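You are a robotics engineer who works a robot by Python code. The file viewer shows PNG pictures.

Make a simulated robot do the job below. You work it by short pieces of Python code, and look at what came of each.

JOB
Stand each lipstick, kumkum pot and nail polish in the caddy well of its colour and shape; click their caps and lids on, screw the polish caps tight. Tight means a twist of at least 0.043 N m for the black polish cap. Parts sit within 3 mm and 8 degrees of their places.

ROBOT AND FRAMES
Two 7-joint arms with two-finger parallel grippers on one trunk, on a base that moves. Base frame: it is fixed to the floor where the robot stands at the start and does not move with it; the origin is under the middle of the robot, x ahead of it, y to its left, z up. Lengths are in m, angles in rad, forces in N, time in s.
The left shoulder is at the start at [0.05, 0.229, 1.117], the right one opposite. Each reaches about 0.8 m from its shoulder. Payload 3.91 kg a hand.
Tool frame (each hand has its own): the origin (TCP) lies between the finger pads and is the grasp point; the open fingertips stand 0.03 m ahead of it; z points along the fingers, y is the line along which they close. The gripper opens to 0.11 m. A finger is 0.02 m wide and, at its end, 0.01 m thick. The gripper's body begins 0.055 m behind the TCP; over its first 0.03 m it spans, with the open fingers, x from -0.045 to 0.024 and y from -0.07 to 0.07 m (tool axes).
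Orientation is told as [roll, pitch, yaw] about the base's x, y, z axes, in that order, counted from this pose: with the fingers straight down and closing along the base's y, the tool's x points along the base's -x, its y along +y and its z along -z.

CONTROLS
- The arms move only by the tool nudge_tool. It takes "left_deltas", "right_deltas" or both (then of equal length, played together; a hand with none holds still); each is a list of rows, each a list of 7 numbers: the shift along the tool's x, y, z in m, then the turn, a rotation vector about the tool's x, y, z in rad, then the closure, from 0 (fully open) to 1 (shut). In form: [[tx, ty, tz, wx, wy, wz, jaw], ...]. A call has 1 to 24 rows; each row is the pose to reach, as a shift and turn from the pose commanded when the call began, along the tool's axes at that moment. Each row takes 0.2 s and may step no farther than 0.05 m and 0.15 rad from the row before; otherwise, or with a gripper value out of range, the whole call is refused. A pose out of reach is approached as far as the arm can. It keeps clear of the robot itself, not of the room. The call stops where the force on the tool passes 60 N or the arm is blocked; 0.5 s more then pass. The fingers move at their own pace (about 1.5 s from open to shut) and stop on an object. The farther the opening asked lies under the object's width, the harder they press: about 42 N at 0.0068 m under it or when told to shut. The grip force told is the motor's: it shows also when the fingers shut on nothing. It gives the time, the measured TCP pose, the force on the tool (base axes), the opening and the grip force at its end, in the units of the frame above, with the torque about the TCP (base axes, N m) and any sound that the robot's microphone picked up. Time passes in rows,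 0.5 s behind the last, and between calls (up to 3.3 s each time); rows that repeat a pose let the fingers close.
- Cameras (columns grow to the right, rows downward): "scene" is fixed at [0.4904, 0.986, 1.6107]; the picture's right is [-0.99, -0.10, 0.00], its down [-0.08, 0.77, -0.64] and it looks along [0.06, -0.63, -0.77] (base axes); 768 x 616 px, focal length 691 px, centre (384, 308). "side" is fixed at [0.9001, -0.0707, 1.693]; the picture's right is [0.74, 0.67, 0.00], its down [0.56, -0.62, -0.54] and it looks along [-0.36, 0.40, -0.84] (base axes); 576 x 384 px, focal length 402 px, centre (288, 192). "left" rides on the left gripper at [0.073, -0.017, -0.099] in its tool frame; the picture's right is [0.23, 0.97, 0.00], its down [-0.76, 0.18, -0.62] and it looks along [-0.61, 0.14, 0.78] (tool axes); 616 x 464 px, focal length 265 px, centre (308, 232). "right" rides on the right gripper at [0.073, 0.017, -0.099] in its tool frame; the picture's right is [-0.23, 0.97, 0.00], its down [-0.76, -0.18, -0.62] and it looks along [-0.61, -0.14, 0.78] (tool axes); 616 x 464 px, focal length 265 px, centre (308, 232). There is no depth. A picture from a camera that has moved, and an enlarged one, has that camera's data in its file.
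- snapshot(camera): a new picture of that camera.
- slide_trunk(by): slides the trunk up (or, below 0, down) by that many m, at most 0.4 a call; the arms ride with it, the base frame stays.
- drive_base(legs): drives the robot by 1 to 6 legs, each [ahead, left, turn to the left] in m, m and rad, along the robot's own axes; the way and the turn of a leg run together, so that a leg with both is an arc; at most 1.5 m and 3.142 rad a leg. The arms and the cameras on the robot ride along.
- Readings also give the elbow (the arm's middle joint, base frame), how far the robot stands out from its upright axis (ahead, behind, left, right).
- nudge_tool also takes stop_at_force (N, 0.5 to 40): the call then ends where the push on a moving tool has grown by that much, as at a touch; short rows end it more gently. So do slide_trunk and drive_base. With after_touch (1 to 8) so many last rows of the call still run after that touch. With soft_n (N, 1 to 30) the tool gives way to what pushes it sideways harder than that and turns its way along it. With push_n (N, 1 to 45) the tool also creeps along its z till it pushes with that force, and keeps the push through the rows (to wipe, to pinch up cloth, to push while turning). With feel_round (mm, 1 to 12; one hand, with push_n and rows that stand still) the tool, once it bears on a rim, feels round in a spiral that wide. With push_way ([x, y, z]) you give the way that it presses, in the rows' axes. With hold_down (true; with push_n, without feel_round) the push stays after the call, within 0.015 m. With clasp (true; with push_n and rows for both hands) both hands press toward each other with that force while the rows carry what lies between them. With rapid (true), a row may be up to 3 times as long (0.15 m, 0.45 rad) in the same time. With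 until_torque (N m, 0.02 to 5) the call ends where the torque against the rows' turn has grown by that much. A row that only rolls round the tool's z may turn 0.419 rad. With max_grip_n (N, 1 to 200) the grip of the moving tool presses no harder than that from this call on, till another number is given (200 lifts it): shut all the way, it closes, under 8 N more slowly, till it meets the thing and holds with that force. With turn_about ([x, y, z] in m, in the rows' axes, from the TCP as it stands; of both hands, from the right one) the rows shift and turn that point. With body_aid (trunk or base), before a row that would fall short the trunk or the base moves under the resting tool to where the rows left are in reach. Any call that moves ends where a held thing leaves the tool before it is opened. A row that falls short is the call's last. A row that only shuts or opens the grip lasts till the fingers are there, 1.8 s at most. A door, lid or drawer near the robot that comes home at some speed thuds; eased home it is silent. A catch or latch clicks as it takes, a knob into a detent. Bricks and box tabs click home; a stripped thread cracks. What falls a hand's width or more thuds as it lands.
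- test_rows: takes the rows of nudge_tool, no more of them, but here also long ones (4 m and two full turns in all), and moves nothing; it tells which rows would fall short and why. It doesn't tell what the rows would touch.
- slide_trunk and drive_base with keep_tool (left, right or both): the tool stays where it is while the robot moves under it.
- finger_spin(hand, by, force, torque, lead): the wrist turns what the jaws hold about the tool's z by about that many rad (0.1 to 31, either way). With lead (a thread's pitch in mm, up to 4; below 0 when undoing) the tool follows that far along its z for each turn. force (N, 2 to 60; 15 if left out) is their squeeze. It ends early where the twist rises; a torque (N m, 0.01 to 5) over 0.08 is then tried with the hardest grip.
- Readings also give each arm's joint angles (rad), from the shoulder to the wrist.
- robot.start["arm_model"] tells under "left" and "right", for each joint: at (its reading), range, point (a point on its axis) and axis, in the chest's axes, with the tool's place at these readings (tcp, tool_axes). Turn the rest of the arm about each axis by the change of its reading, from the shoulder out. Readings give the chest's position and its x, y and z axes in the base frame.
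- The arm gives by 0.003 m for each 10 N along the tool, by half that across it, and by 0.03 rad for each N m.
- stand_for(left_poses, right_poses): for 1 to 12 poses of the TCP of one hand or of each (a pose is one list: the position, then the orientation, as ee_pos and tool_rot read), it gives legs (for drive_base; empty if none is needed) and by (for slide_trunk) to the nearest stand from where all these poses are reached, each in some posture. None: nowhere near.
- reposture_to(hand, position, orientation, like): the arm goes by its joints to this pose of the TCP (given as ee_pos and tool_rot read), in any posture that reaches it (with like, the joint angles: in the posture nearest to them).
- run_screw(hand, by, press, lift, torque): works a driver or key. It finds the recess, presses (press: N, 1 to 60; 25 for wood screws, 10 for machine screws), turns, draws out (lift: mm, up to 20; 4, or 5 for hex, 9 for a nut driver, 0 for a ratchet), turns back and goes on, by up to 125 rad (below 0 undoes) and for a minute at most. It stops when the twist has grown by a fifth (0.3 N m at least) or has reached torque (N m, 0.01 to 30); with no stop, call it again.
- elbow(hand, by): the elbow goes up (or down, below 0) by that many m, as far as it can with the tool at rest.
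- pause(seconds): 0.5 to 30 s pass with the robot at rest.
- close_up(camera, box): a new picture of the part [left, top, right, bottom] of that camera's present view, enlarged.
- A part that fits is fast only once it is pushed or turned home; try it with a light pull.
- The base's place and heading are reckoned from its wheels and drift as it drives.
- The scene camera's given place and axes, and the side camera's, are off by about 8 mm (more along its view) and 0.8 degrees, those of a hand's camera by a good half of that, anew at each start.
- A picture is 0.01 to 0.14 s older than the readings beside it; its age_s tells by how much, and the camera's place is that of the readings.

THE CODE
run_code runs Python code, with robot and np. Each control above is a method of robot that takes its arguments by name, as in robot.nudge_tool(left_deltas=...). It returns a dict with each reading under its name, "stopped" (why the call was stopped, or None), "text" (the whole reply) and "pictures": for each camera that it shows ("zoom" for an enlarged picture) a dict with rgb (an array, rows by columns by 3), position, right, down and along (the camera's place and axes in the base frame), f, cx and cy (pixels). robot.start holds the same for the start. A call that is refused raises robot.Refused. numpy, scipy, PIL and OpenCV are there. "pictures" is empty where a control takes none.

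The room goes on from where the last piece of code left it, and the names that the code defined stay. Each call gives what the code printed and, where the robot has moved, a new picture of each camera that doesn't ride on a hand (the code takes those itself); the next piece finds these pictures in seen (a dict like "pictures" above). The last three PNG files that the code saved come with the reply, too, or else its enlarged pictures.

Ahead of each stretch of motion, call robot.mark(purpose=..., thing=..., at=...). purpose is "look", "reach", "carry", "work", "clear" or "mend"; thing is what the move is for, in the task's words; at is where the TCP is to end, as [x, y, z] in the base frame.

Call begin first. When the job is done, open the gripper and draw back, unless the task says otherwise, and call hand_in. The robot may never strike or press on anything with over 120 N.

Request:
begin()

```text
The code runs in /workdir/runs/start0.
clock: 0.0
left_ee_pos: [0.3859, 0.4474, 1.1055]
left_tool_rot: [0.001, 0.0, 0.0]
left_ft_force: [0.9, 0.0, -0.7]
left_torque: [0.01, 0.05, -0.01]
left_opening: 0.1099
left_grasp_force: 0.1
left_joint angles: [-0.108, 2.142, 0.197, 1.674, 2.142, -1.573, 0.194]
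left_elbow: [0.0875, 0.4878, 1.2852]
right_ee_pos: [0.3521, 0.0153, 1.0939]
right_tool_rot: [-0.001, 0.0, -0.002]
right_ft_force: [0.3, 0.4, 0.0]
right_torque: [0.01, 0.03, -0.02]
right_opening: 0.1101
right_grasp_force: 0.1
right_joint angles: [1.909, 0.223, -1.386, 1.744, -1.194, 1.758, -1.553]
right_elbow: [0.3378, -0.279, 1.2198]
trunk travel left (down, up): [-0.337, 0.166]
robot x, y, heading: [-0.001, -0.0042, 0.005]
stands out: [0.431, 0.295, 0.555, 0.332]
chest position: [0.0006, -0.0007, 1.1164]
chest axes: [[1.0, 0.0, 0.0], [0.0, 1.0, 0.0], [0.0, 0.0, 1.0]]
at 0 s; pictures: scene, side
```

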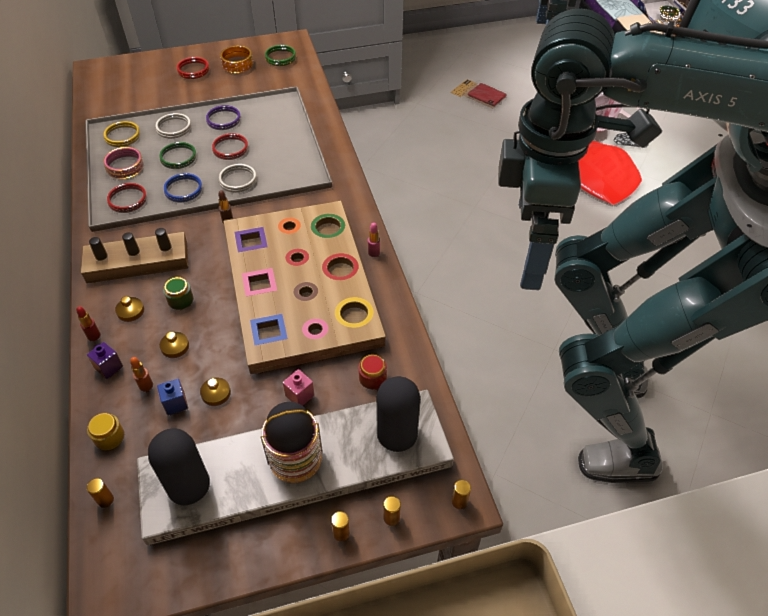

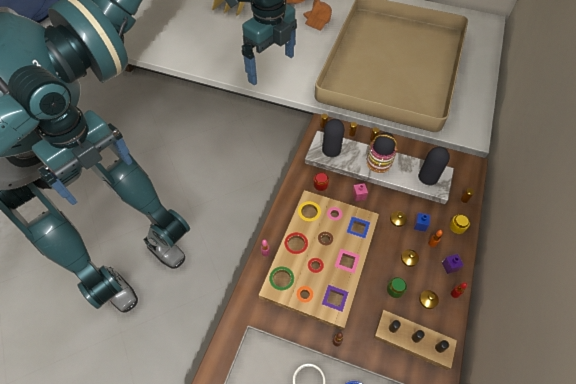

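```python
import json
from PIL import Image
s=robot.start
print(s.keys())
print(s['arm_model'])
for k,p in s['pictures'].items():
    print(k,{a:b for a,b in p.items() if a!='rgb'})
def save(p,n):
    Image.fromarray(np.asarray(p['rgb']).astype(np.uint8)).save(n)
Z={}
for n,(c,b) in dict(a=('scene',[60,180,410,460]),b=('side',[250,170,490,380]),c=('scene',[60,340,500,570])).items():
    r=robot.close_up(camera=c,box=b)
    p=r['pictures']['zoom'];Z[n]=p
    save(p,n+'.png');print(p['rgb'].shape,{a:b for a,b in p.items() if a!='rgb'})
```

```text
dict_keys(['stopped', 'text', 'clock', 'left_ee_pos', 'left_tool_rot', 'left_ft_force', 'left_torque', 'left_opening', 'left_grasp_force', 'left_joint angles', 'left_elbow', 'right_ee_pos', 'right_tool_rot', 'right_ft_force', 'right_torque', 'right_opening', 'right_grasp_force', 'right_joint angles', 'right_elbow', 'trunk travel left (down, up)', 'robot x, y, heading', 'stands out', 'chest position', 'chest axes', 'pictures', 'arm_model'])
{'left': {'at': [-0.10891, 2.14222, 0.1967, 1.67377, 2.14187, -1.57167, 0.19356], 'range': [[-1.15192, 2.96706], [-0.40143, 2.56563], [-2.56563, 2.56563], [0.03491, 2.51327], [-2.86234, 2.86234], [-2.00713, 2.00713], [-3.00197, 3.00197]], 'point': [[0.05, 0.1646, 0.0], [0.05, 0.229, 0.0], [0.0555, 0.3072, 0.05], [0.0881, 0.4876, 0.1678], [0.1855, 0.4858, 0.1787], [0.3857, 0.4467, 0.179], [0.3857, 0.4467, 0.124]], 'axis': [[0.0, -1.0, 0.0], [0.9941, 0.0, -0.1086], [-0.0588, -0.8411, -0.5376], [0.1047, 0.5304, -0.8413], [-0.9815, 0.1916, -0.0013], [-0.1916, -0.9815, -0.0001], [-0.0004, -0.0001, 1.0]], 'slides': [False, False, False, False, False, False, False], 'tcp': [0.3858, 0.4467, -0.011], 'tool_axes': [[-1.0, -0.0007, -0.0004], [-0.0007, 1.0, 0.0001], [0.0004, 0.0001, -1.0]]}, 'right': {'at':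 [1.90956, 0.22358, -1.38649, 1.74358, -1.19381, 1.75702, -1.55387], 'range': [[-1.15192, 2.96706], [-0.40143, 2.56563], [-2.56563, 2.56563], [0.03491, 2.51327], [-2.86234, 2.86234], [-2.00713, 2.00713], [-3.00197, 3.00197]], 'point': [[0.05, -0.1646, 0.0], [0.05, -0.229, 0.0], [0.1355, -0.2496, 0.0301], [0.338, -0.2786, 0.1054], [0.3551, -0.1853, 0.1304], [0.3519, 0.0151, 0.1684], [0.3519, 0.0151, 0.1134]], 'axis': [[0.0, -1.0, 0.0], [0.3323, 0.0, -0.9432], [0.9197, -0.2218, 0.324], [-0.365, -0.1788, 0.9137], [-0.0156, 0.9824, 0.186], [-0.9999, -0.016, 0.0004], [-0.0004, 0.0008, -1.0]], 'slides': [False, False, False, False, False, False, False], 'tcp': [0.3518, 0.0152, -0.0216], 'tool_axes': [[-1.0, 0.0009, 0.0004], [0.0009, 1.0, 0.0008], [-0.0004, 0.0008, -1.0]]}}
scene {'position': array([0.4904, 0.986 , 1.6107]), 'right': array([-0.9948, -0.1016,  0.    ]), 'down': array([-0.0785,  0.768 , -0.6357]), 'along': array([ 0.0646, -0.6324, -0.772 ]), 'f': 691.4, 'cx': 384.0, 'cy': 308.0, 'age_s': 0.089}
right {'position': array([0.279 , 0.0323, 1.1953]), 'right': array([2.274e-01, 9.738e-01, 8.000e-04]), 'down': array([ 0.7617, -0.1785,  0.6228]), 'along': array([ 0.6066, -0.1411, -0.7823]), 'f': 264.9, 'cx': 308.0, 'cy': 232.0, 'age_s': 0.091}
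left {'position': array([0.3123, 0.4298, 1.2048]), 'right': array([-0.2288,  0.9735, -0.001 ]), 'down': array([0.7609, 0.1795, 0.6235]), 'along': array([ 0.6071,  0.1419, -0.7818]), 'f': 264.9, 'cx': 308.0, 'cy': 232.0, 'age_s': 0.102}
side {'position': array([ 0.9001, -0.0707,  1.693 ]), 'right': array([0.7434, 0.6689, 0.    ]), 'down': array([ 0.5611, -0.6236, -0.5444]), 'along': array([-0.3641,  0.4047, -0.8388]), 'f': 402.5, 'cx': 288.0, 'cy': 192.0, 'age_s': 0.099}
(616, 768, 3) {'position': array([0.4904, 0.986 , 1.6107]), 'right': array([-0.9948, -0.1016,  0.    ]), 'down': array([-0.0785,  0.768 , -0.6357]), 'along': array([ 0.0646, -0.6324, -0.772 ]), 'f': 1517.2, 'cx': 710.9, 'cy': 281.7, 'age_s': 0.089}
(384, 576, 3) {'position': array([ 0.9001, -0.0707,  1.693 ]), 'right': array([0.7434, 0.6689, 0.    ]), 'down': array([ 0.5611, -0.6236, -0.5444]), 'along': array([-0.3641,  0.4047, -0.8388]), 'f': 736.1, 'cx': 138.1, 'cy': 40.2, 'age_s': 0.099}
(616, 768, 3) {'position': array([0.4904, 0.986 , 1.6107]), 'right': array([-0.9948, -0.1016,  0.    ]), 'down': array([-0.0785,  0.768 , -0.6357]), 'along': array([ 0.0646, -0.6324, -0.772 ]), 'f': 1206.8, 'cx': 565.5, 'cy': 78.4, 'age_s': 0.089}
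at 0 s; pictures: a.png, b.png, c.png
```

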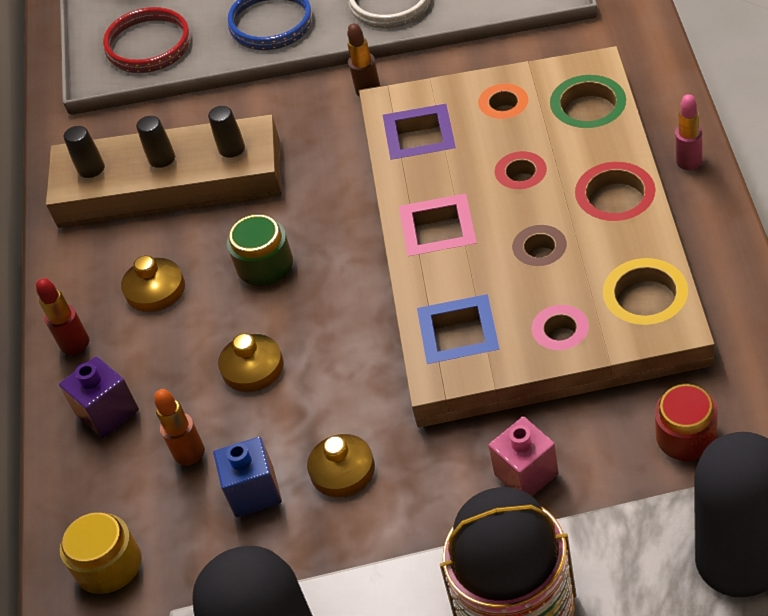

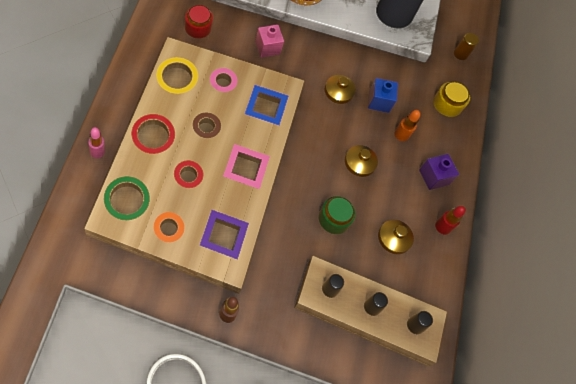

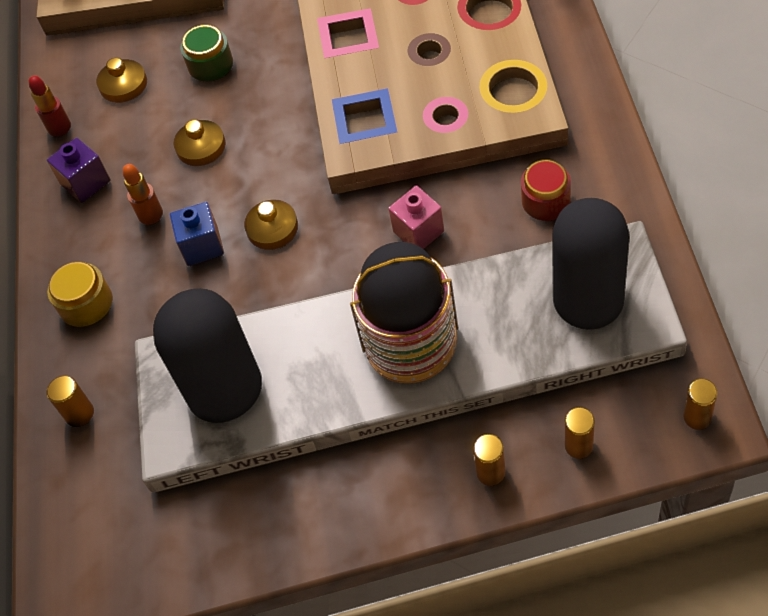

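```python
import cv2
from scipy.spatial.transform import Rotation as Rot
np.set_printoptions(precision=4,suppress=True,linewidth=150)
def ray(p,u,v):
    d=np.array(p['along'])+np.array(p['right'])*(u-p['cx'])/p['f']+np.array(p['down'])*(v-p['cy'])/p['f']
    return np.array(p['position'],float),d/np.linalg.norm(d)
def proj(p,X):
    d=np.asarray(X,float)-np.array(p['position'])
    z=d@np.array(p['along'])
    return np.stack([p['cx']+p['f']*(d@np.array(p['right']))/z,p['cy']+p['f']*(d@np.array(p['down']))/z],-1)
def tri(obs):
    A=np.zeros((3,3));b=np.zeros(3);R=[]
    for p,u,v in obs:
        o,d=ray(p,u,v);M=np.eye(3)-np.outer(d,d);A+=M;b+=M@o;R.append((o,M))
    X=np.linalg.solve(A,b)
    return X,[round(float(np.linalg.norm(M@(X-o))),4) for o,M in R]
def onz(p,u,v,z):
    o,d=ray(p,u,v);return o+d*(z-o[2])/d[2]
S=s['pictures']['scene'];D=s['pictures']['side']
pairs=dict(wgreen=((588,101),(127,198)),wred=((615,190),(153,133)),wyel=((645,291),(177,75)),worange=((503,101),(169,227)),wlred=((520,170),(188,174)),wbrown=((539,245),(206,125)),wlpink=((559,327),(223,80)),wpurple=((419,131),(225,234)),wpink=((438,225),(246,166)),wblue=((458,328),(267,104)),
potg=((254,233),(338,211)),potr=((686,406),(198,15)),poty=((93,540),(455,94)),lid1=((145,263),(398,231)),lid2=((243,342),(363,154)),lid3=((334,444),(341,82)),
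bpur=((87,368),(447,160)),bblue=((238,449),(387,84)),bpink=((520,433),(272,31)),k1=((77,134),(427,317)),k2=((149,124),(381,299)),k3=((221,114),(337,280)),
lpink=((688,96),(95,128)),lbrown=((355,25),(233,298)),lred=((43,279),(463,207)),lor=((161,390),(417,111)))
for k,(a,b) in pairs.items():
    print(k,*tri([(Z['a'],*a),(Z['b'],*b)]))
save(s['pictures']['left'],'l.png');save(s['pictures']['right'],'r.png')
r=robot.close_up(camera='side',box=[290,90,500,230]);Z['d']=r['pictures']['zoom'];save(Z['d'],'d.png')
```

```text
wgreen [0.6664 0.1689 0.8159] [0.0004, 0.0004]
wred [0.6325 0.2576 0.8167] [0.0012, 0.0012]
wyel [0.5989 0.3465 0.8155] [0.0016, 0.0016]
worange [0.7297 0.1758 0.8164] [0.0006, 0.0006]
wlred [0.7034 0.2446 0.8161] [0.0014, 0.0014]
wbrown [0.6771 0.3137 0.816 ] [0.0017, 0.0017]
wlpink [0.6513 0.3828 0.8156] [0.0019, 0.0019]
wpurple [0.7856 0.2143 0.817 ] [0.0002, 0.0002]
wpink [0.7512 0.3027 0.8158] [0.0011, 0.0011]
wblue [0.718  0.3921 0.8173] [0.0011, 0.0011]
potg [0.873  0.3285 0.8225] [0.002, 0.002]
potr [0.5594 0.4408 0.8211] [0.0026, 0.0026]
poty [0.8984 0.5726 0.8207] [0.0015, 0.0015]
lid1 [0.9413 0.3586 0.8174] [0.0023, 0.0023]
lid2 [0.8547 0.4172 0.8167] [0.0025, 0.0025]
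lid3 [0.7744 0.4886 0.8164] [0.0029, 0.0029]
bpur [0.9364 0.4655 0.8417] [0.0004, 0.0004]
bblue [0.824  0.5124 0.8388] [0.0019, 0.0019]
bpink [0.6581 0.4809 0.8346] [0.0015, 0.0015]
k1 [1.0112 0.2772 0.8534] [0.0005, 0.0005]
k2 [0.9643 0.261  0.852 ] [0.0002, 0.0002]
k3 [0.9166 0.2459 0.852 ] [0.0003, 0.0003]
lpink [0.5862 0.1988 0.8574] [0.0011, 0.0011]
lbrown [0.8423 0.1502 0.8589] [0.0003, 0.0003]
lred [0.9792 0.4128 0.8606] [0.0003, 0.0003]
lor [0.8746 0.4891 0.86  ] [0.0012, 0.0012]
at 0 s; pictures: l.png, r.png, d.png
```

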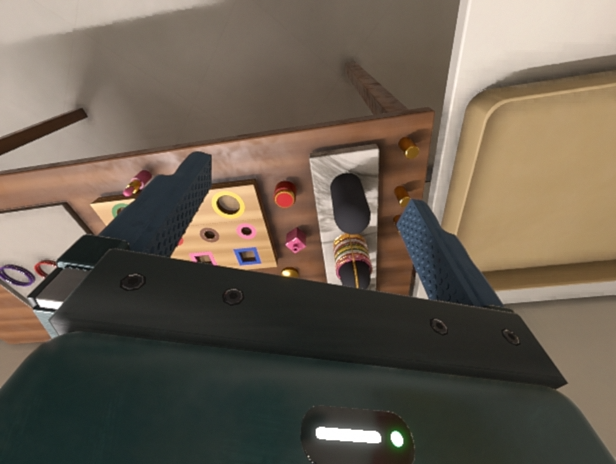

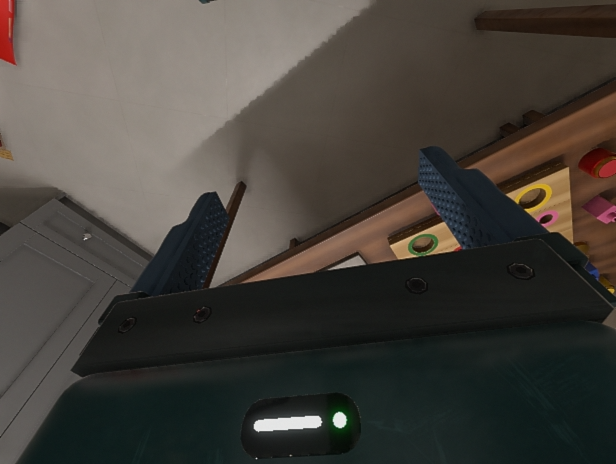

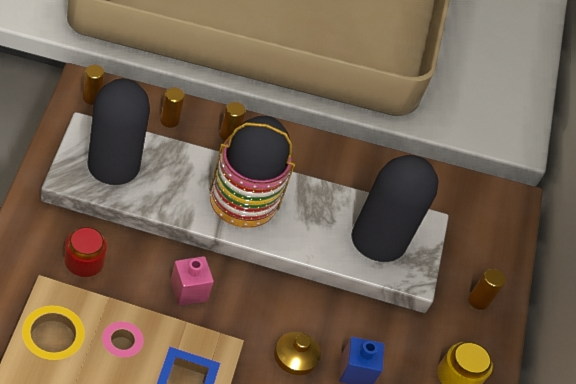

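```python
import time
def mosaic(cam,base,box,k=6):
    H,W=base['rgb'].shape[:2]
    tw,th=W/k,H/k
    x0,y0,x1,y1=box
    out=np.zeros((int((y1-y0)*k),int((x1-x0)*k),3),np.uint8)
    P={a:b for a,b in base.items() if a!='rgb'}
    P['f']=base['f']*k;P['cx']=(base['cx']-x0)*k;P['cy']=(base['cy']-y0)*k
    ys=np.arange(y0,y1,int(th)-2);xs=np.arange(x0,x1,int(tw)-2)
    for y in ys:
        for x in xs:
            xx=min(x,W-tw);yy=min(y,H-th)
            p=robot.close_up(camera=cam,box=[float(xx),float(yy),float(xx+tw),float(yy+th)])['pictures']['zoom']
            sc=P['f']/p['f']
            M=np.array([[sc,0,(P['cx']-.5)-sc*(p['cx']-.5)],[0,sc,(P['cy']-.5)-sc*(p['cy']-.5)]])
            w=cv2.warpAffine(np.asarray(p['rgb'],np.uint8),M,out.shape[1::-1],flags=cv2.INTER_CUBIC,borderMode=cv2.BORDER_REPLICATE)
            m=cv2.warpAffine(np.ones(p['rgb'].shape[:2],np.uint8),M,out.shape[1::-1],flags=cv2.INTER_NEAREST)>0
            out[m]=w[m]
    for a in('position','right','down','along'):P[a]=p[a]
    P['rgb']=out
    print(p['f'],p['cx'],p['cy'],xx,yy,p['rgb'].shape)
    return P
t=time.time()
MS=mosaic('scene',S,[60,170,510,570]);MD=mosaic('side',D,[250,100,490,375])
print(time.time()-t)
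save(MS,'ms.png');save(MD,'md.png')
```

```text
4147.1 -323.8 -971.7 438 470 (616, 768, 3)
2415.2 -900.0 -768.0 438 320.0 (384, 576, 3)
26.894179821014404
at 0 s; pictures: md.png
```

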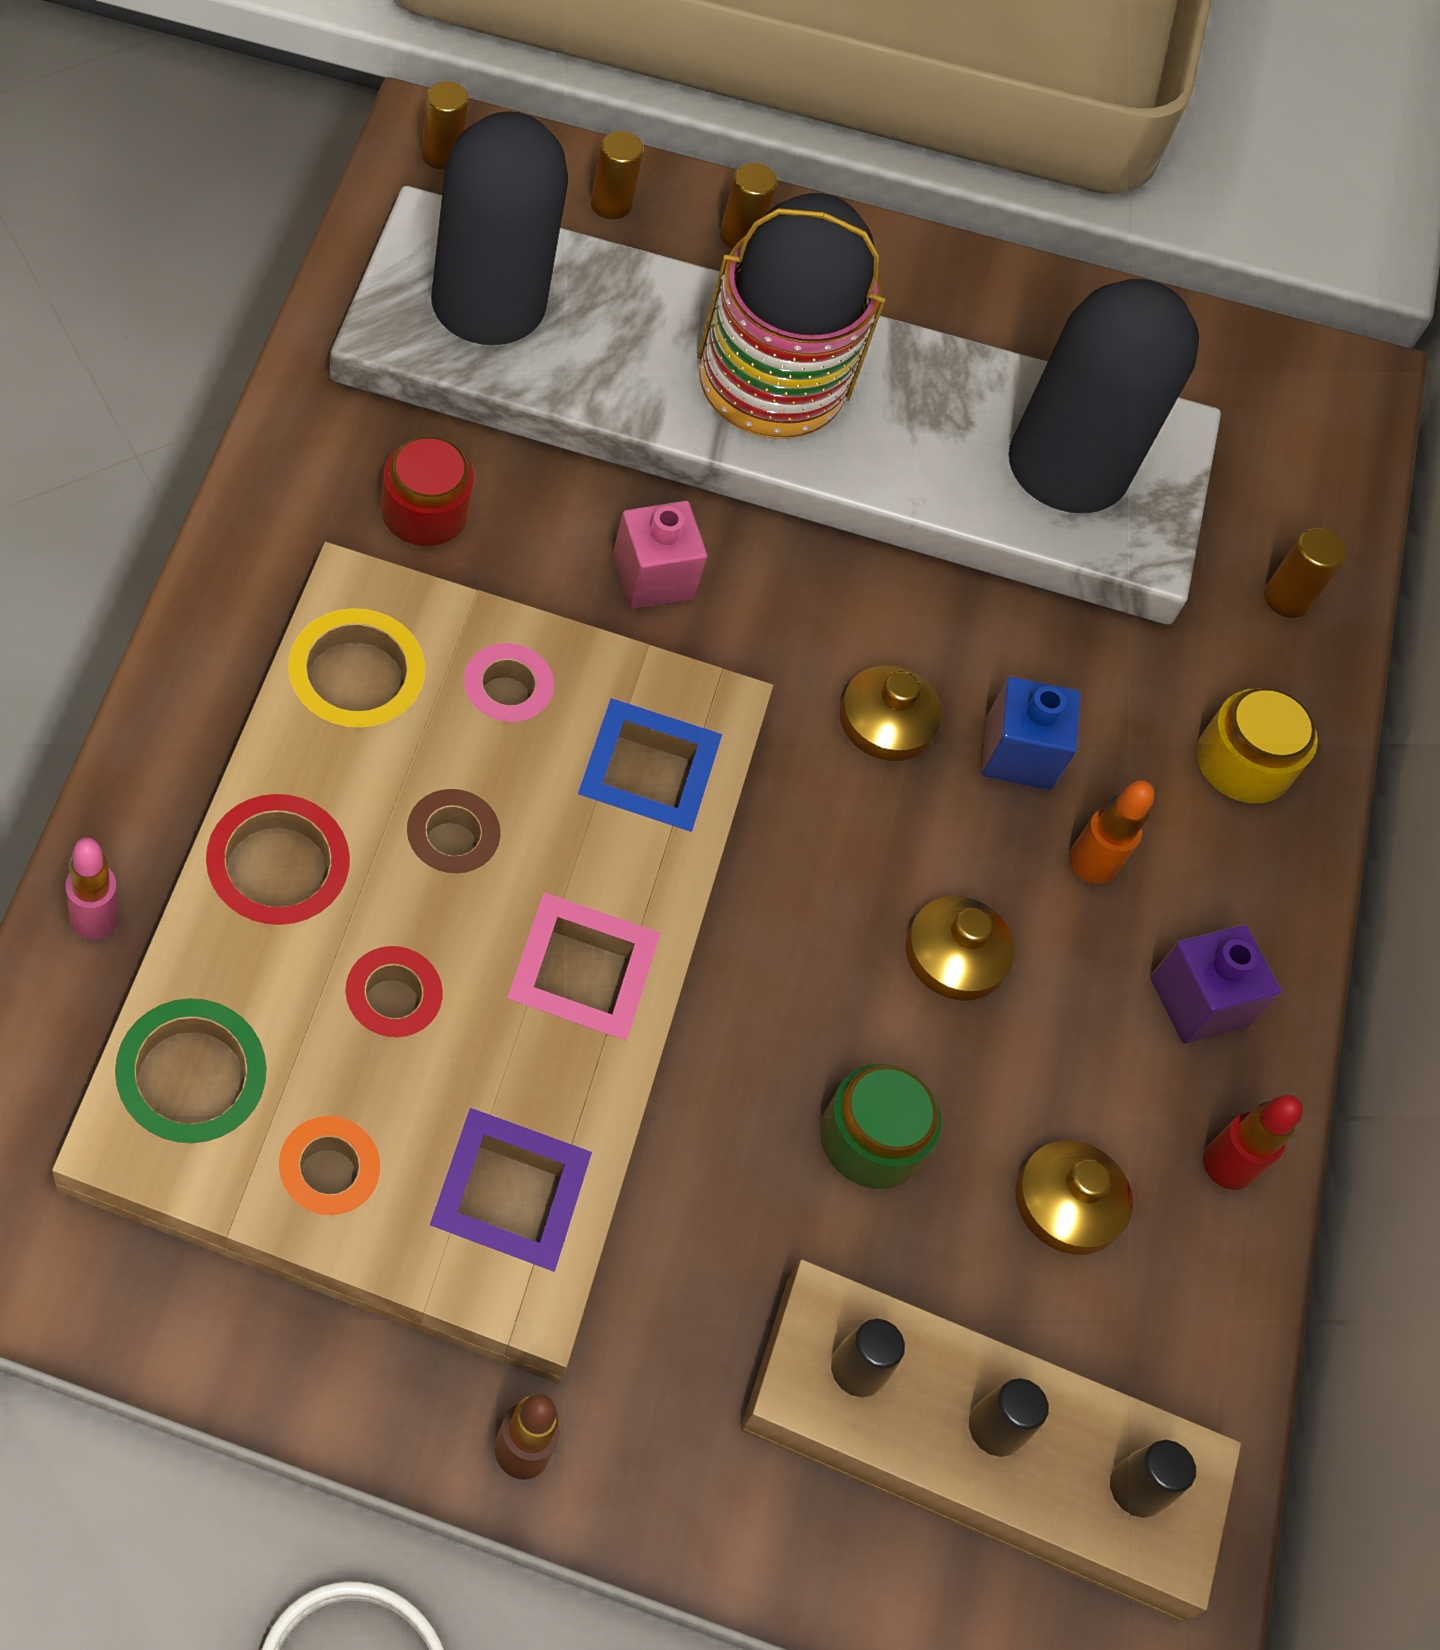

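```python
def crop(p,box,k=1):
    x0,y0,x1,y1=[int(round(v)) for v in box]
    q={a:b for a,b in p.items() if a!='rgb'}
    im=Image.fromarray(np.asarray(p['rgb'],np.uint8)).crop((x0,y0,x1,y1))
    if k!=1: im=im.resize((int(round((x1-x0)*k)),int(round((y1-y0)*k))),Image.BICUBIC)
    q['rgb']=np.array(im);q['f']=p['f']*k;q['cx']=(p['cx']-x0)*k;q['cy']=(p['cy']-y0)*k
    return q
C1=crop(MS,[0,300,1200,1750]);C2=crop(MS,[900,100,2200,1500]);C3=crop(MS,[0,1200,2700,2400],0.5)
save(C1,'c1.png');save(C2,'c2.png');save(C3,'c3.png')
```

```text
at 0 s; pictures: c1.png, c2.png, c3.png
```

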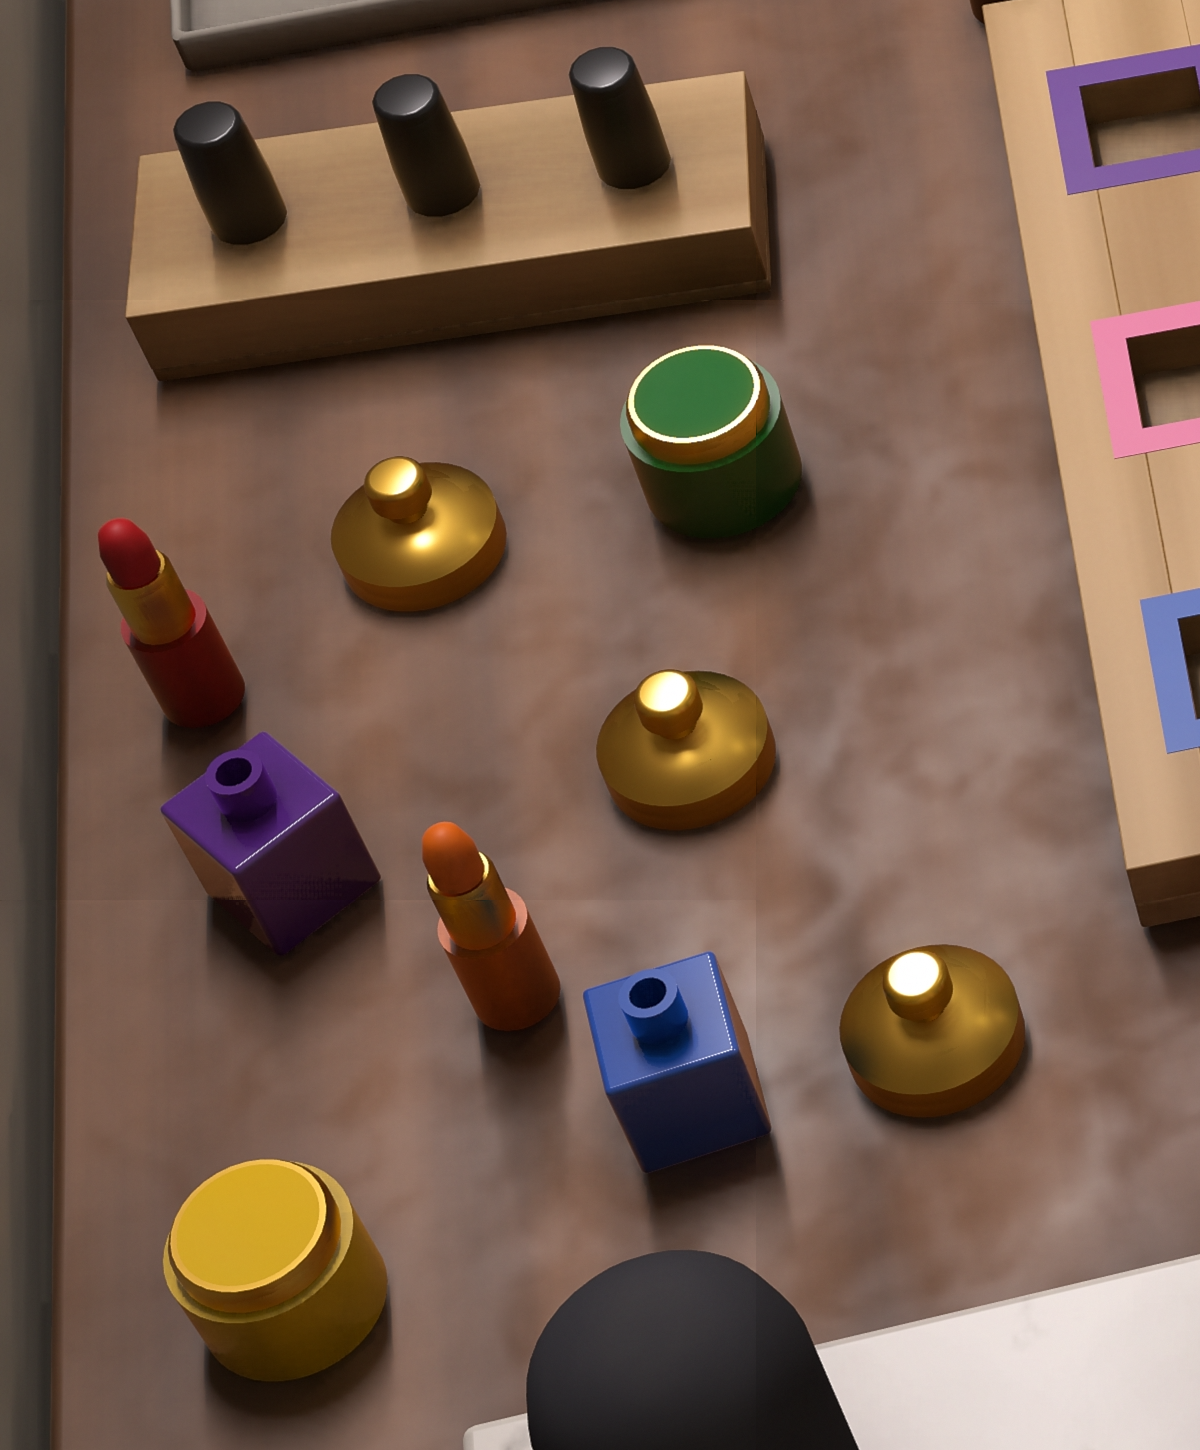

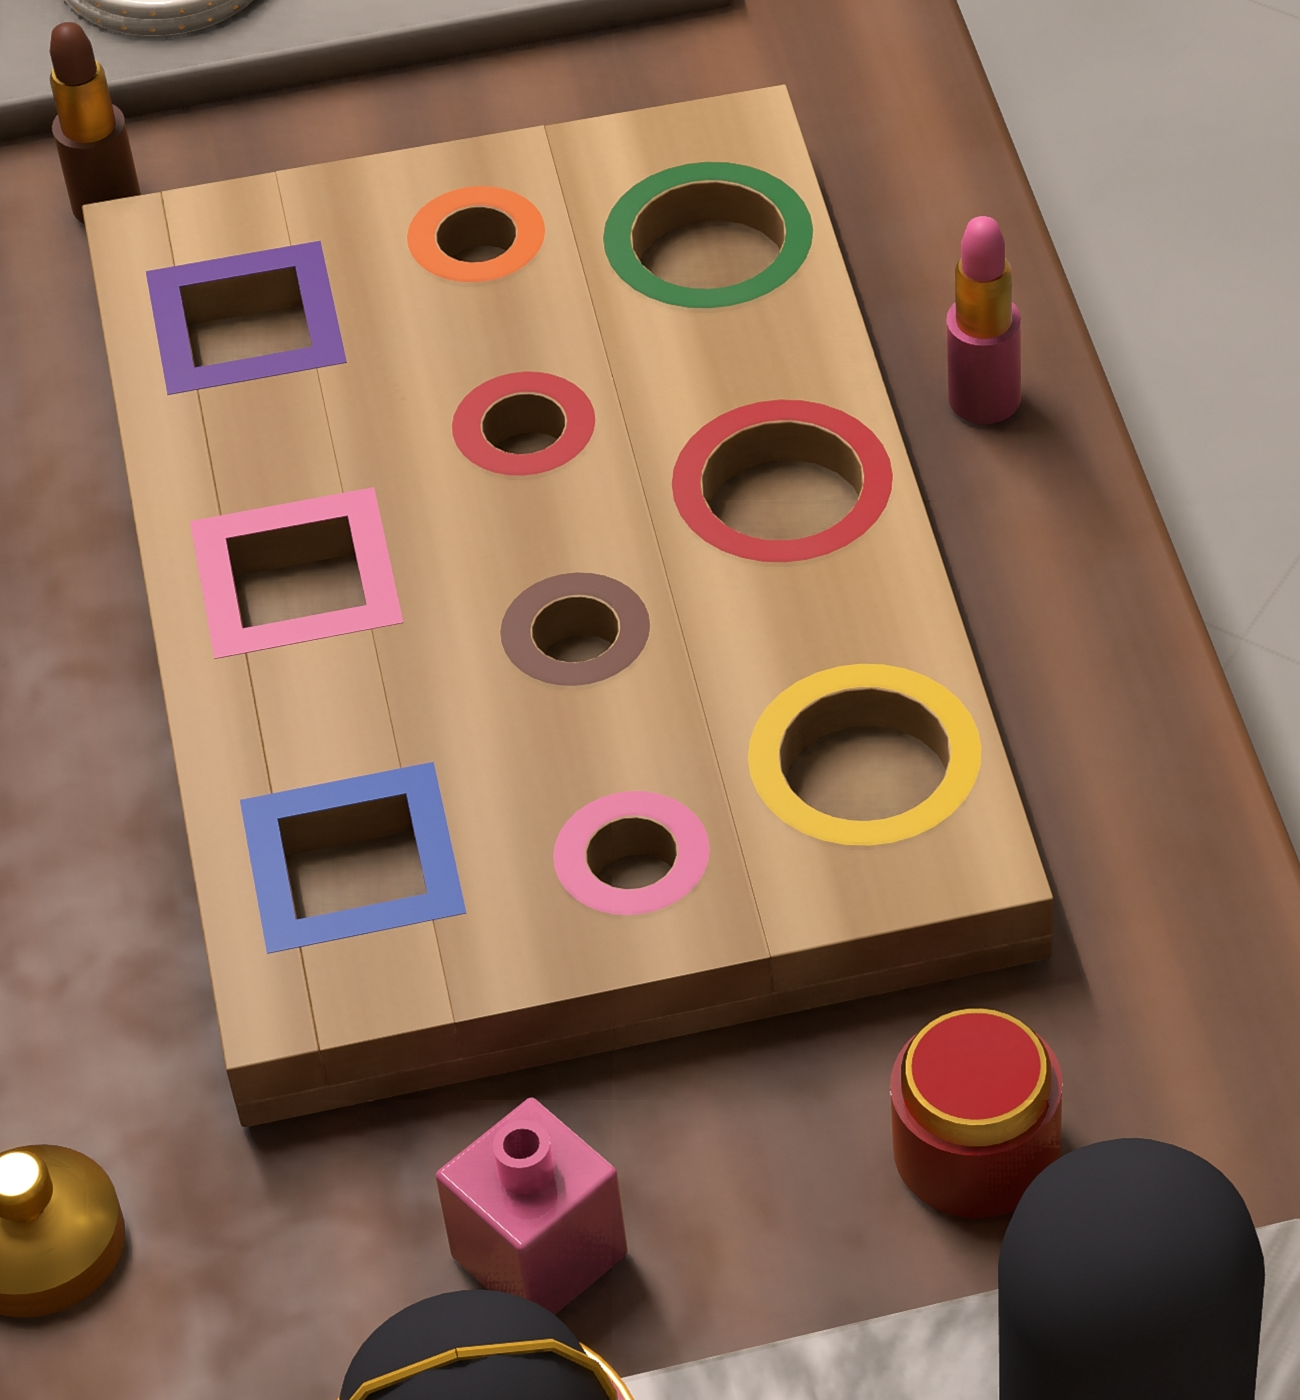

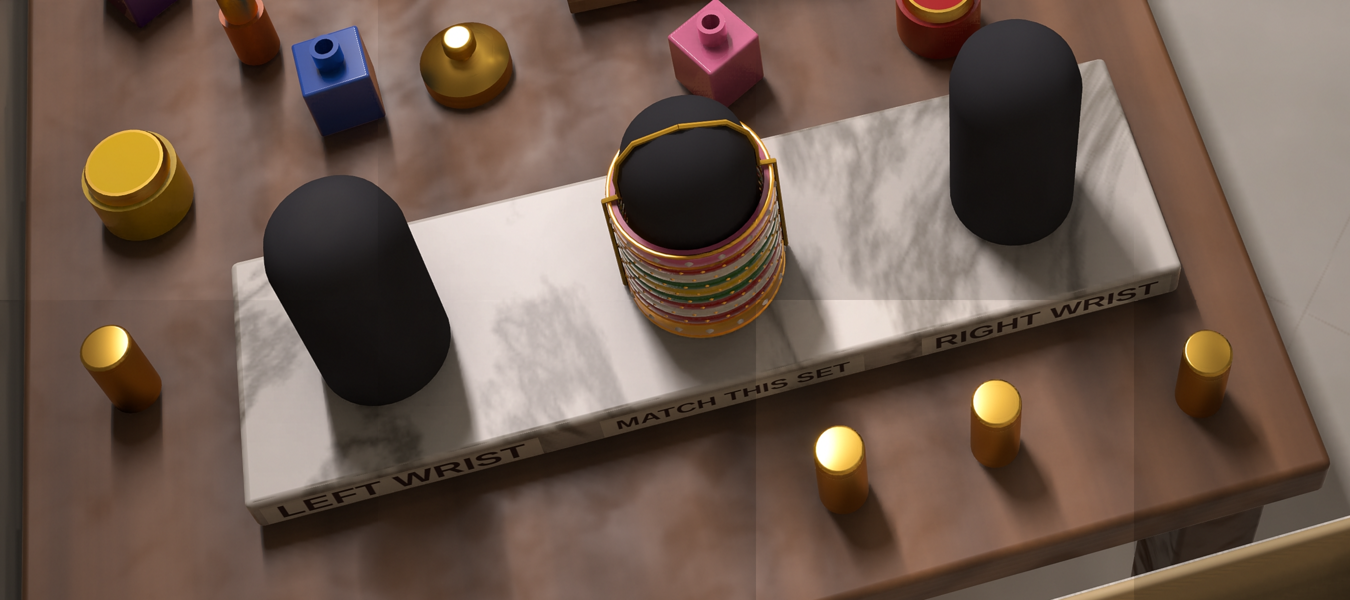

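```python
from scipy.optimize import least_squares
from scipy.ndimage import map_coordinates, gaussian_filter
def Rz(a): return Rot.from_rotvec([0,0,a]).as_matrix()
def camR(p):
    M=np.stack([p['right'],p['down'],p['along']],1).astype(float)
    U,_,V=np.linalg.svd(M);return U@V
def setcam(p,pos,R):
    q=dict(p);q['position']=np.array(pos);q['right'],q['down'],q['along']=R[:,0],R[:,1],R[:,2];return q
def adj(p,d):
    return setcam(p,np.array(p['position'])+d[:3],Rot.from_rotvec(d[3:6]).as_matrix()@camR(p))
TH0=np.radians(20.8)
def toT(p): return setcam(p,Rz(-TH0)@np.array(p['position']),Rz(-TH0)@camR(p))
MSt,MDt=toT(MS),toT(MD)
sqD=[[(611,698),(722,734),(692,831),(578,793)],[(545,893),(660,933),(627,1040),(508,998)],[(470,1108),(591,1153),(555,1271),(430,1224)]]
sqS=[[(466,913),(267,953),(240,800),(434,762)],[(403,623),(215,659),(191,521),(374,487)],[(347,362),(168,394),(146,271),(320,241)]]
cD=[(357,667),(278,859),(191,1070),(509,682),(453,830),(394,991),(329,1165)]
cS=[(865,754),(782,481),(708,235),(632,853),(575,629),(524,423),(476,234)]
oD=np.array(sum(sqD,[])+cD,float);oS=np.array(sum(sqS,[])+cS,float)+[900,100]
# g: uP,uL,uS,v0,pitchP,pitchL,pitchS,halfS,rP,rL,z
def cen(g):
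    return dict(S=[[g[2],g[3]+g[6]*i,g[10]] for i in(1,0,-1)],P=[[g[0],g[3]+g[4]*i,g[10]] for i in(1,0,-1)],L=[[g[1],g[3]+g[5]*i,g[10]] for i in(1.5,.5,-.5,-1.5)])
def pts(g):
    c=cen(g);h=g[7]
    return np.array([np.array(x)+[a*h,b*h,0] for x in c['S'] for a,b in((-1,1),(1,1),(1,-1),(-1,-1))]+c['P']+c['L'])
g0=np.array([.683,.745,.81,.016,.095,.074,.095,.024,.028,.018,.816])
sig=np.array([.008]*3+[.014]*3)
def res(x):
    g=x[12:];P=pts(g)
    return np.r_[(proj(adj(MSt,x[:6]),P)-oS).ravel(),(proj(adj(MDt,x[6:12]),P)-oD).ravel(),x[:6]/sig,x[6:12]/sig,(g-g0)/.1]
o=least_squares(res,np.r_[np.zeros(12),g0],x_scale=.01);print(o.x,np.std(o.fun[:76]))
def smooth(p,sg=1.0):
    return gaussian_filter(np.asarray(p['rgb'],np.float32),(sg,sg,0))
def search(p,im,X,Tn,w=6,thr=2.):
    a=proj(p,X);b=proj(p,X+Tn*1e-4);t=b-a;t/=np.linalg.norm(t,axis=1)[:,None]+1e-12;n=np.stack([t[:,1],-t[:,0]],1)
    ss=np.arange(-w-1,w+1.01,.5)
    val=0
    for o_ in(-1.5,0,1.5):
        q=a[:,None]+n[:,None]*ss[None,:,None]+t[:,None]*o_-.5
        val=val+np.stack([map_coordinates(im[...,c],[q[...,1],q[...,0]],order=1,mode='nearest') for c in range(3)],-1)/3
    gr=np.linalg.norm(val[:,2:]-val[:,:-2],axis=-1);s2=ss[1:-1]
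    i=np.argmax(gr[:,1:-1]*np.exp(-.5*(s2[1:-1]/w)**2),1)+1;k=np.arange(len(i))
    y0,y1,y2=gr[k,i-1],gr[k,i],gr[k,i+1]
    off=s2[i]+.5*np.clip(.5*(y0-y2)/(y0-2*y1+y2-1e-9),-1,1)
    H,W=im.shape[:2]
    ok=(y1>thr)&(y1>=y0)&(y1>=y2)&(a[:,0]>w)&(a[:,0]<W-w)&(a[:,1]>w)&(a[:,1]<H-w)
    return a+n*off[:,None],n,ok
def circ(c,r,n=48,a0=0,a1=2*np.pi):
    a=np.linspace(a0,a1,n,endpoint=False)+(a1-a0)/n/2
    return np.array(c)+r*np.stack([np.cos(a),np.sin(a),0*a],1),np.stack([-np.sin(a),np.cos(a),0*a],1)
def seg(A,B,n=10,m=.12):
    A=np.array(A,float);B=np.array(B,float);t=np.linspace(m,1-m,n)[:,None]
    return A+(B-A)*t,np.tile((B-A)/np.linalg.norm(B-A),(n,1))
def cat(L): return np.concatenate([l[0] for l in L]),np.concatenate([l[1] for l in L])
def square(c,h,yaw=0,n=12):
    P=[np.array(c)+Rz(yaw)@[a*h,b*h,0] for a,b in((-1,1),(1,1),(1,-1),(-1,-1))]
    return cat([seg(P[i],P[(i+1)%4],n) for i in range(4)])
def caddy(g):
    c=cen(g)
    return cat([square(x,g[7]) for x in c['S']]+[circ(x,g[8]) for x in c['P']]+[circ(x,g[9]) for x in c['L']])
imS,imD=smooth(MS),smooth(MD)
x=o.x
for w in(10,5,3):
    X,Tn=caddy(x[12:])
    eS=search(adj(MSt,x[:6]),imS,X,Tn,w);eD=search(adj(MDt,x[6:12]),imD,X,Tn,w)
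    def er(p,X,e): return (((proj(p,X)-e[0])*e[1]).sum(1))[e[2]]
    def res(x):
        X,_=caddy(x[12:])
        return np.r_[er(adj(MSt,x[:6]),X,eS),er(adj(MDt,x[6:12]),X,eD),x[:6]/sig,x[6:12]/sig]
    o=least_squares(res,x,x_scale=.01,loss='soft_l1');x=o.x
    print(x[:12],x[12:]*1000,np.median(abs(o.fun)),len(o.fun))
G=x[12:].copy();cS_=adj(MSt,x[:6]);cD_=adj(MDt,x[6:12])
```

```text
[-0.001   0.      0.0013  0.0056  0.0057  0.0046  0.001  -0.     -0.0013 -0.0027  0.0023 -0.0014  0.681   0.743   0.8091  0.0162  0.0953  0.0743
  0.0953  0.024   0.028   0.018   0.8087] 0.3983913932404107
[-0.0015  0.0001  0.0012  0.0064  0.0025  0.0046  0.0015 -0.0001 -0.0012 -0.0044  0.0006 -0.0014] [682.6257 744.8673 811.1366  15.3451  95.3736  74.292   95.3826  24.1519  28.959   18.9766 806.2644] 0.11639523321966402 914
[-0.0015  0.0001  0.0011  0.0062  0.0027  0.0046  0.0015 -0.0001 -0.0011 -0.0042  0.0006 -0.0014] [682.5791 744.802  811.0514  15.3757  95.3613  74.2769  95.3417  24.1362  28.9545  18.9725 806.6655] 0.10790990139458026 940
[-0.0015  0.0001  0.0012  0.0064  0.0026  0.0046  0.0015 -0.0001 -0.0012 -0.0042  0.0005 -0.0014] [682.6424 744.87   811.1239  15.4608  95.3643  74.2791  95.3754  24.1426  28.9531  18.9722 806.5155] 0.0979893649340598 902
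at 0 s; pictures: none, as the robot has not moved
```

```python
c1=lambda u,v:(cS_,u,v+300)
c2=lambda u,v:(cS_,u+900,v+100)
c3=lambda u,v:(cS_,u*2,v*2+1200)
sf=lambda u,v:(cS_,(u-60)*6,(v-170)*6)
df=lambda u,v:(cD_,(u-250)*6,(v-100)*6)
dd=lambda u,v:(cD_,u,v)
PP=dict(potg=(c1(694,394),dd(892,1106)),potr=(c2(976,1066),dd(431,466)),poty=(c1(249,1226),dd(1274,721)),
lid1=(c1(393,477),dd(1091,1175)),lid2=(c1(664,691),dd(973,922)),lid3=(c1(914,972),dd(903,685)),
bpur=(c1(233,771),dd(1238,954)),bblue=(c1(647,993),dd(1050,698)),bpink=(c2(521,1143),dd(670,518)),
k1=(c1(206,123),dd(1171,1466)),k2=(c1(405,95),dd(1024,1404)),k3=(c1(602,68),dd(880,1343)),
g1=(c3(1207,352),dd(447,97)),g2=(c3(996,402),dd(622,147)),g3=(c3(839,449),dd(755,180)),g4=(c3(106,347),dd(1322,547)),
lpink=(c2(983,236),dd(87,852)),lbrown=(c2(70,43),dd(540,1410)),lred=(c1(121,540),dd(1286,1111)),lor=(c1(446,845),dd(1139,796)),
pur_a=(c1(265,732),dd(1185,1010)),pur_b=(c1(336,793),dd(1166,941)),pur_c=(c1(236,872),dd(1246,926)),pur_d=(c1(161,810),dd(1280,988)),
blue_a=(c1(583,993),dd(1078,752)),blue_b=(c1(713,952),dd(1001,738)),blue_c=(c1(736,1051),dd(1008,677)),blue_d=(c1(606,1094),dd(1080,690)),
pink_a=(c2(531,1097),dd(638,569)),pink_b=(c2(616,1168),dd(624,511)),pink_c=(c2(521,1247),dd(689,502)),pink_d=(c2(436,1173),dd(707,557)),
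rack1=(c1(750,227),dd(801,1260)),rack2=(c1(126,317),dd(1241,1444)),rack3=(c1(140,156),dd(1207,1610)),rack4=(c1(744,71),dd(748,1412)),
cad1=(c2(1053,898),dd(325,542)),cad2=(c2(227,1070),dd(773,684)),cad3=(c2(83,205),dd(567,1367)),cad4=(c2(785,85),dd(53,1171)),
mar1=(c3(1102,60),dd(331,352)),mar2=(c3(1181,270),dd(403,186)),mar3=(c3(246,505),dd(1221,408)),mar4=(c3(232,265),dd(1186,600)),
post1=(c3(1016,85),dd(505,175)),post2=(c3(692,165),dd(808,258)),post3=(c3(337,248),dd(1135,342)),
tabFL=(c3(1330,460),dd(386,77)))
Q={}
for k,v in PP.items():
    Q[k],e=tri(v);print(k,Q[k]*1000,e)
# heights from vertical edges
def zat(ob,xy):
    o,d=ray(*ob);t=((np.array(xy[:2])-o[:2])@d[:2])/(d[:2]@d[:2]);return (o+d*t)
print('tab',zat(c2(243,1126),Q['cad2']),zat(c2(1050,960),Q['cad1']),zat(c1(160,380),Q['rack2']))
for n,a,b in(('tray corner',sf(535,541),df(318,88)),):print(n,tri([a,b]))
for z in(.8,.85,.9):
    print(z,onz(*sf(768,467),z),onz(*sf(400,569),z),onz(*df(130,60),z),onz(*df(488,152),z))
print('table',[onz(*a,.784) for a in(sf(72,62),sf(305,29),sf(500,525),dd(1426,352),dd(1268,1640))])
```

```text
potg [935.3507  -1.3018 814.7787] [0.0001, 0.0001]
potr [680.2684 214.6959 814.7221] [0.0001, 0.0001]
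poty [1045.833   217.7477  814.8308] [0.0001, 0.0001]
lid1 [1011.4353    1.8681  808.3829] [0.0002, 0.0002]
lid2 [949.7123  87.4318 808.4608] [0.0004, 0.0004]
lid3 [899.9146 183.7063 808.5927] [0.0, 0.0]
bpur [1044.7714  101.0162  826.737 ] [0.0004, 0.0004]
bblue [955.8269 187.3531 827.0926] [0.0002, 0.0002]
bpink [786.6379 217.3952 826.8383] [0.0001, 0.0001]
k1 [1047.1686 -102.9465  840.9781] [0.0, 0.0]
k2 [ 997.0221 -100.5721  840.9993] [0.0, 0.0]
k3 [946.68   -98.0379 840.8889] [0.0, 0.0]
g1 [619.1716 421.7954 820.3065] [0.0002, 0.0002]
g2 [707.8734 420.8332 820.5222] [0.0001, 0.0001]
g3 [772.7386 423.7701 820.0306] [0.0001, 0.0001]
g4 [1051.547   307.3513  820.9226] [0.0, 0.0]
lpink [617.9321 -24.5843 841.8754] [0.0001, 0.0001]
lbrown [ 843.4532 -161.9234  841.3549] [0.0001, 0.0001]
lred [1066.0982   36.6061  841.6239] [0.0002, 0.0002]
lor [994.3725 146.2947 841.527 ] [0.0001, 0.0001]
pur_a [1037.513    79.3722  811.5882] [0.0047, 0.0047]
pur_b [1023.035   103.7611  814.3295] [0.0025, 0.0025]
pur_c [1048.4826  120.8249  814.6131] [0.0002, 0.0002]
pur_d [1064.777    98.9318  815.2904] [0.0002, 0.0002]
blue_a [972.8075 174.5419 814.3286] [0.0004, 0.0004]
blue_b [942.903  170.249  813.5938] [0.0004, 0.0004]
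blue_c [939.6799 199.2444 814.816 ] [0.0003, 0.0003]
blue_d [968.6201 203.546  815.1532] [0.0001, 0.0001]
pink_a [781.077  196.3237 813.3631] [0.0006, 0.0006]
pink_b [766.562  221.7676 815.3424] [0.0001, 0.0001]
pink_c [791.4846 236.8432 814.8931] [0.0004, 0.0004]
pink_d [806.4843 212.207  814.4444] [0.0001, 0.0001]
rack1 [918.4571 -66.7366 804.7694] [0.0001, 0.0001]
rack2 [1078.5626  -74.634   804.9504] [0.0001, 0.0001]
rack3 [1075.6658 -133.9662  805.2524] [0.0001, 0.0001]
rack4 [ 914.6362 -126.4102  804.9806] [0.0009, 0.0009]
cad1 [648.6214 165.6875 805.895 ] [0.0, 0.0]
cad2 [848.9862 166.0498 806.2692] [0.0, 0.0]
cad3 [ 849.0884 -134.9234  806.2423] [0.0002, 0.0002]
cad4 [ 648.8182 -135.0522  805.617 ] [0.0001, 0.0001]
mar1 [615.4295 267.0428 802.8816] [0.0004, 0.0004]
mar2 [613.3873 375.8599 801.6033] [0.0003, 0.0003]
mar3 [1003.3039  380.7294  804.4514] [0.0, 0.0]
mar4 [1005.1202  272.5214  803.3133] [0.0, 0.0]
post1 [673.5269 321.7964 890.563 ] [0.0003, 0.0003]
post2 [807.7808 324.4656 889.386 ] [0.0006, 0.0006]
post3 [945.5125 327.0323 891.4566] [0.001, 0.001]
tabFL [575.6555 462.5892 778.5142] [0.0001, 0.0001]
tab [0.8487 0.166  0.7826] [0.6492 0.1655 0.7803] [ 1.078  -0.0748  0.7796]
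tray corner (array([0.5659, 0.5108, 0.8359]), [0.0018, 0.0018])
0.8 [0.2272 0.4857 0.8   ] [0.717  0.4909 0.8   ] [-0.0727  0.4494  0.8   ] [1.0862 0.4757 0.8   ]
0.85 [0.2629 0.5018 0.85  ] [0.7226 0.5067 0.85  ] [-0.0227  0.4026  0.85  ] [1.0712 0.4274 0.85  ]
0.9 [0.2986 0.518  0.9   ] [0.7281 0.5225 0.9   ] [0.0272 0.3557 0.9   ] [1.0561 0.3791 0.9   ]
table [array([ 1.1126, -0.7376,  0.784 ]), array([ 0.5985, -0.7486,  0.784 ]), array([0.5819, 0.4654, 0.784 ]), array([1.0928, 0.4661, 0.784 ]), array([ 1.1032, -0.1301,  0.784 ])]
at 0 s; pictures: none, as the robot has not moved
```

```python
def zoom(cam,box): return robot.close_up(camera=cam,box=[float(b) for b in box])['pictures']['zoom']
Z['g1']=zoom('scene',[420,10,768,300]);Z['g2']=zoom('side',[200,0,340,93]);Z['g3']=zoom('side',[0,0,330,330])
for k in('g1','g2','g3'):save(Z[k],k+'.png')
```

```text
at 0 s; pictures: g1.png, g2.png, g3.png
```

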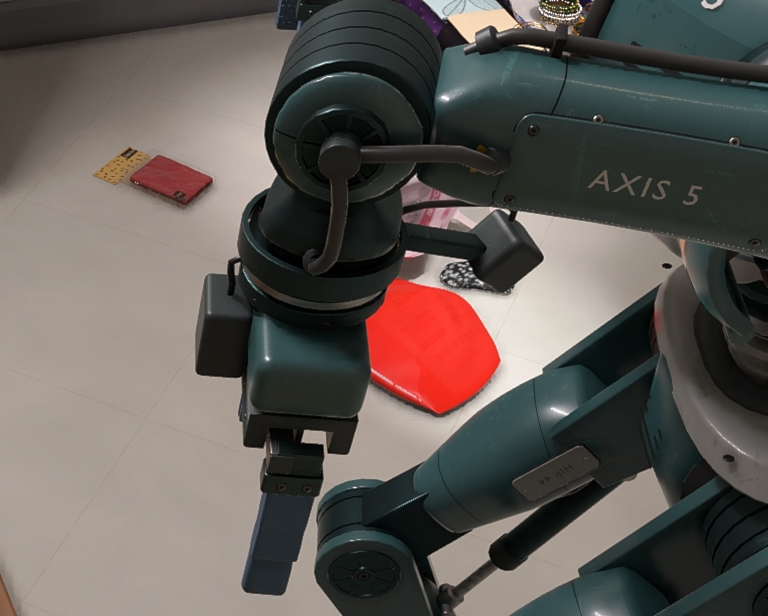

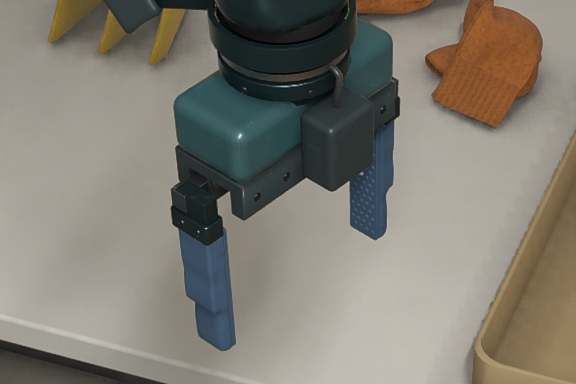

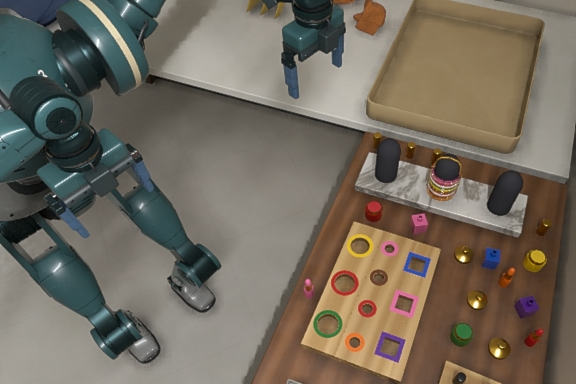

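```python
print('lknee',tri([(S,586,367),(D,178,226)]),'rknee',tri([(S,578,258),(D,97,287)]))
print('ltoe',tri([(S,580,462),(D,182,264)]),'rtoe',onz(D,134,308,.02))
def T2B(X): return Rz(TH0)@np.array(X,float)
def pose(u,v,z,pitch=0,yaw=0): return list(map(float,T2B([u,v,z])))+[0,float(pitch),float(yaw+TH0)]
for nm,kw in dict(a=dict(left_poses=[pose(1.066,.036,.83),pose(1.05,.307,.83),pose(.68,.11,.84)],right_poses=[pose(1.047,-.1,.85),pose(.618,-.024,.83)]),
  b=dict(left_poses=[pose(1.066,.036,.83,-.3),pose(1.05,.307,.83,-.3),pose(.68,.11,.84,-.3)],right_poses=[pose(1.047,-.1,.85),pose(.618,-.024,.83)]),
  c=dict(right_poses=[pose(1.047,-.1,.85)]),d=dict(right_poses=[pose(1.147,-.1,.85)]),e=dict(right_poses=[pose(.947,-.1,.85)])).items():
    try:
        r=robot.stand_for(**kw);print(nm,r['text'] if r else r)
    except Exception as e:print(e)
Z['w1']=zoom('scene',[0,0,250,200]);Z['w2']=zoom('side',[400,0,576,200]);Z['w3']=zoom('scene',[468,100,768,500])
for k in('w1','w2','w3'):save(Z[k],k+'.png')
```

```text
lknee (array([0.1732, 0.1629, 0.4661]), [0.0054, 0.0054]) rknee (array([ 0.1593, -0.1464,  0.4643]), [0.0014, 0.0014])
ltoe (array([0.0835, 0.1373, 0.029 ]), [0.0002, 0.0002]) rtoe [ 0.0821 -0.1227  0.02  ]
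a legs: None
by: None
b legs: None
by: None
c legs: [[0.375, 0.075, 0.0], [0.0, 0.0, 1.047]]
by: -0.1
d legs: [[0.375, 0.075, 0.0], [0.0, 0.0, 1.571]]
by: -0.2
e legs: [[0.375, 0.15, 0.0], [0.0, 0.0, 0.524]]
by: 0.0
at 0 s; pictures: scene, side, w1.png, w2.png, w3.png
```

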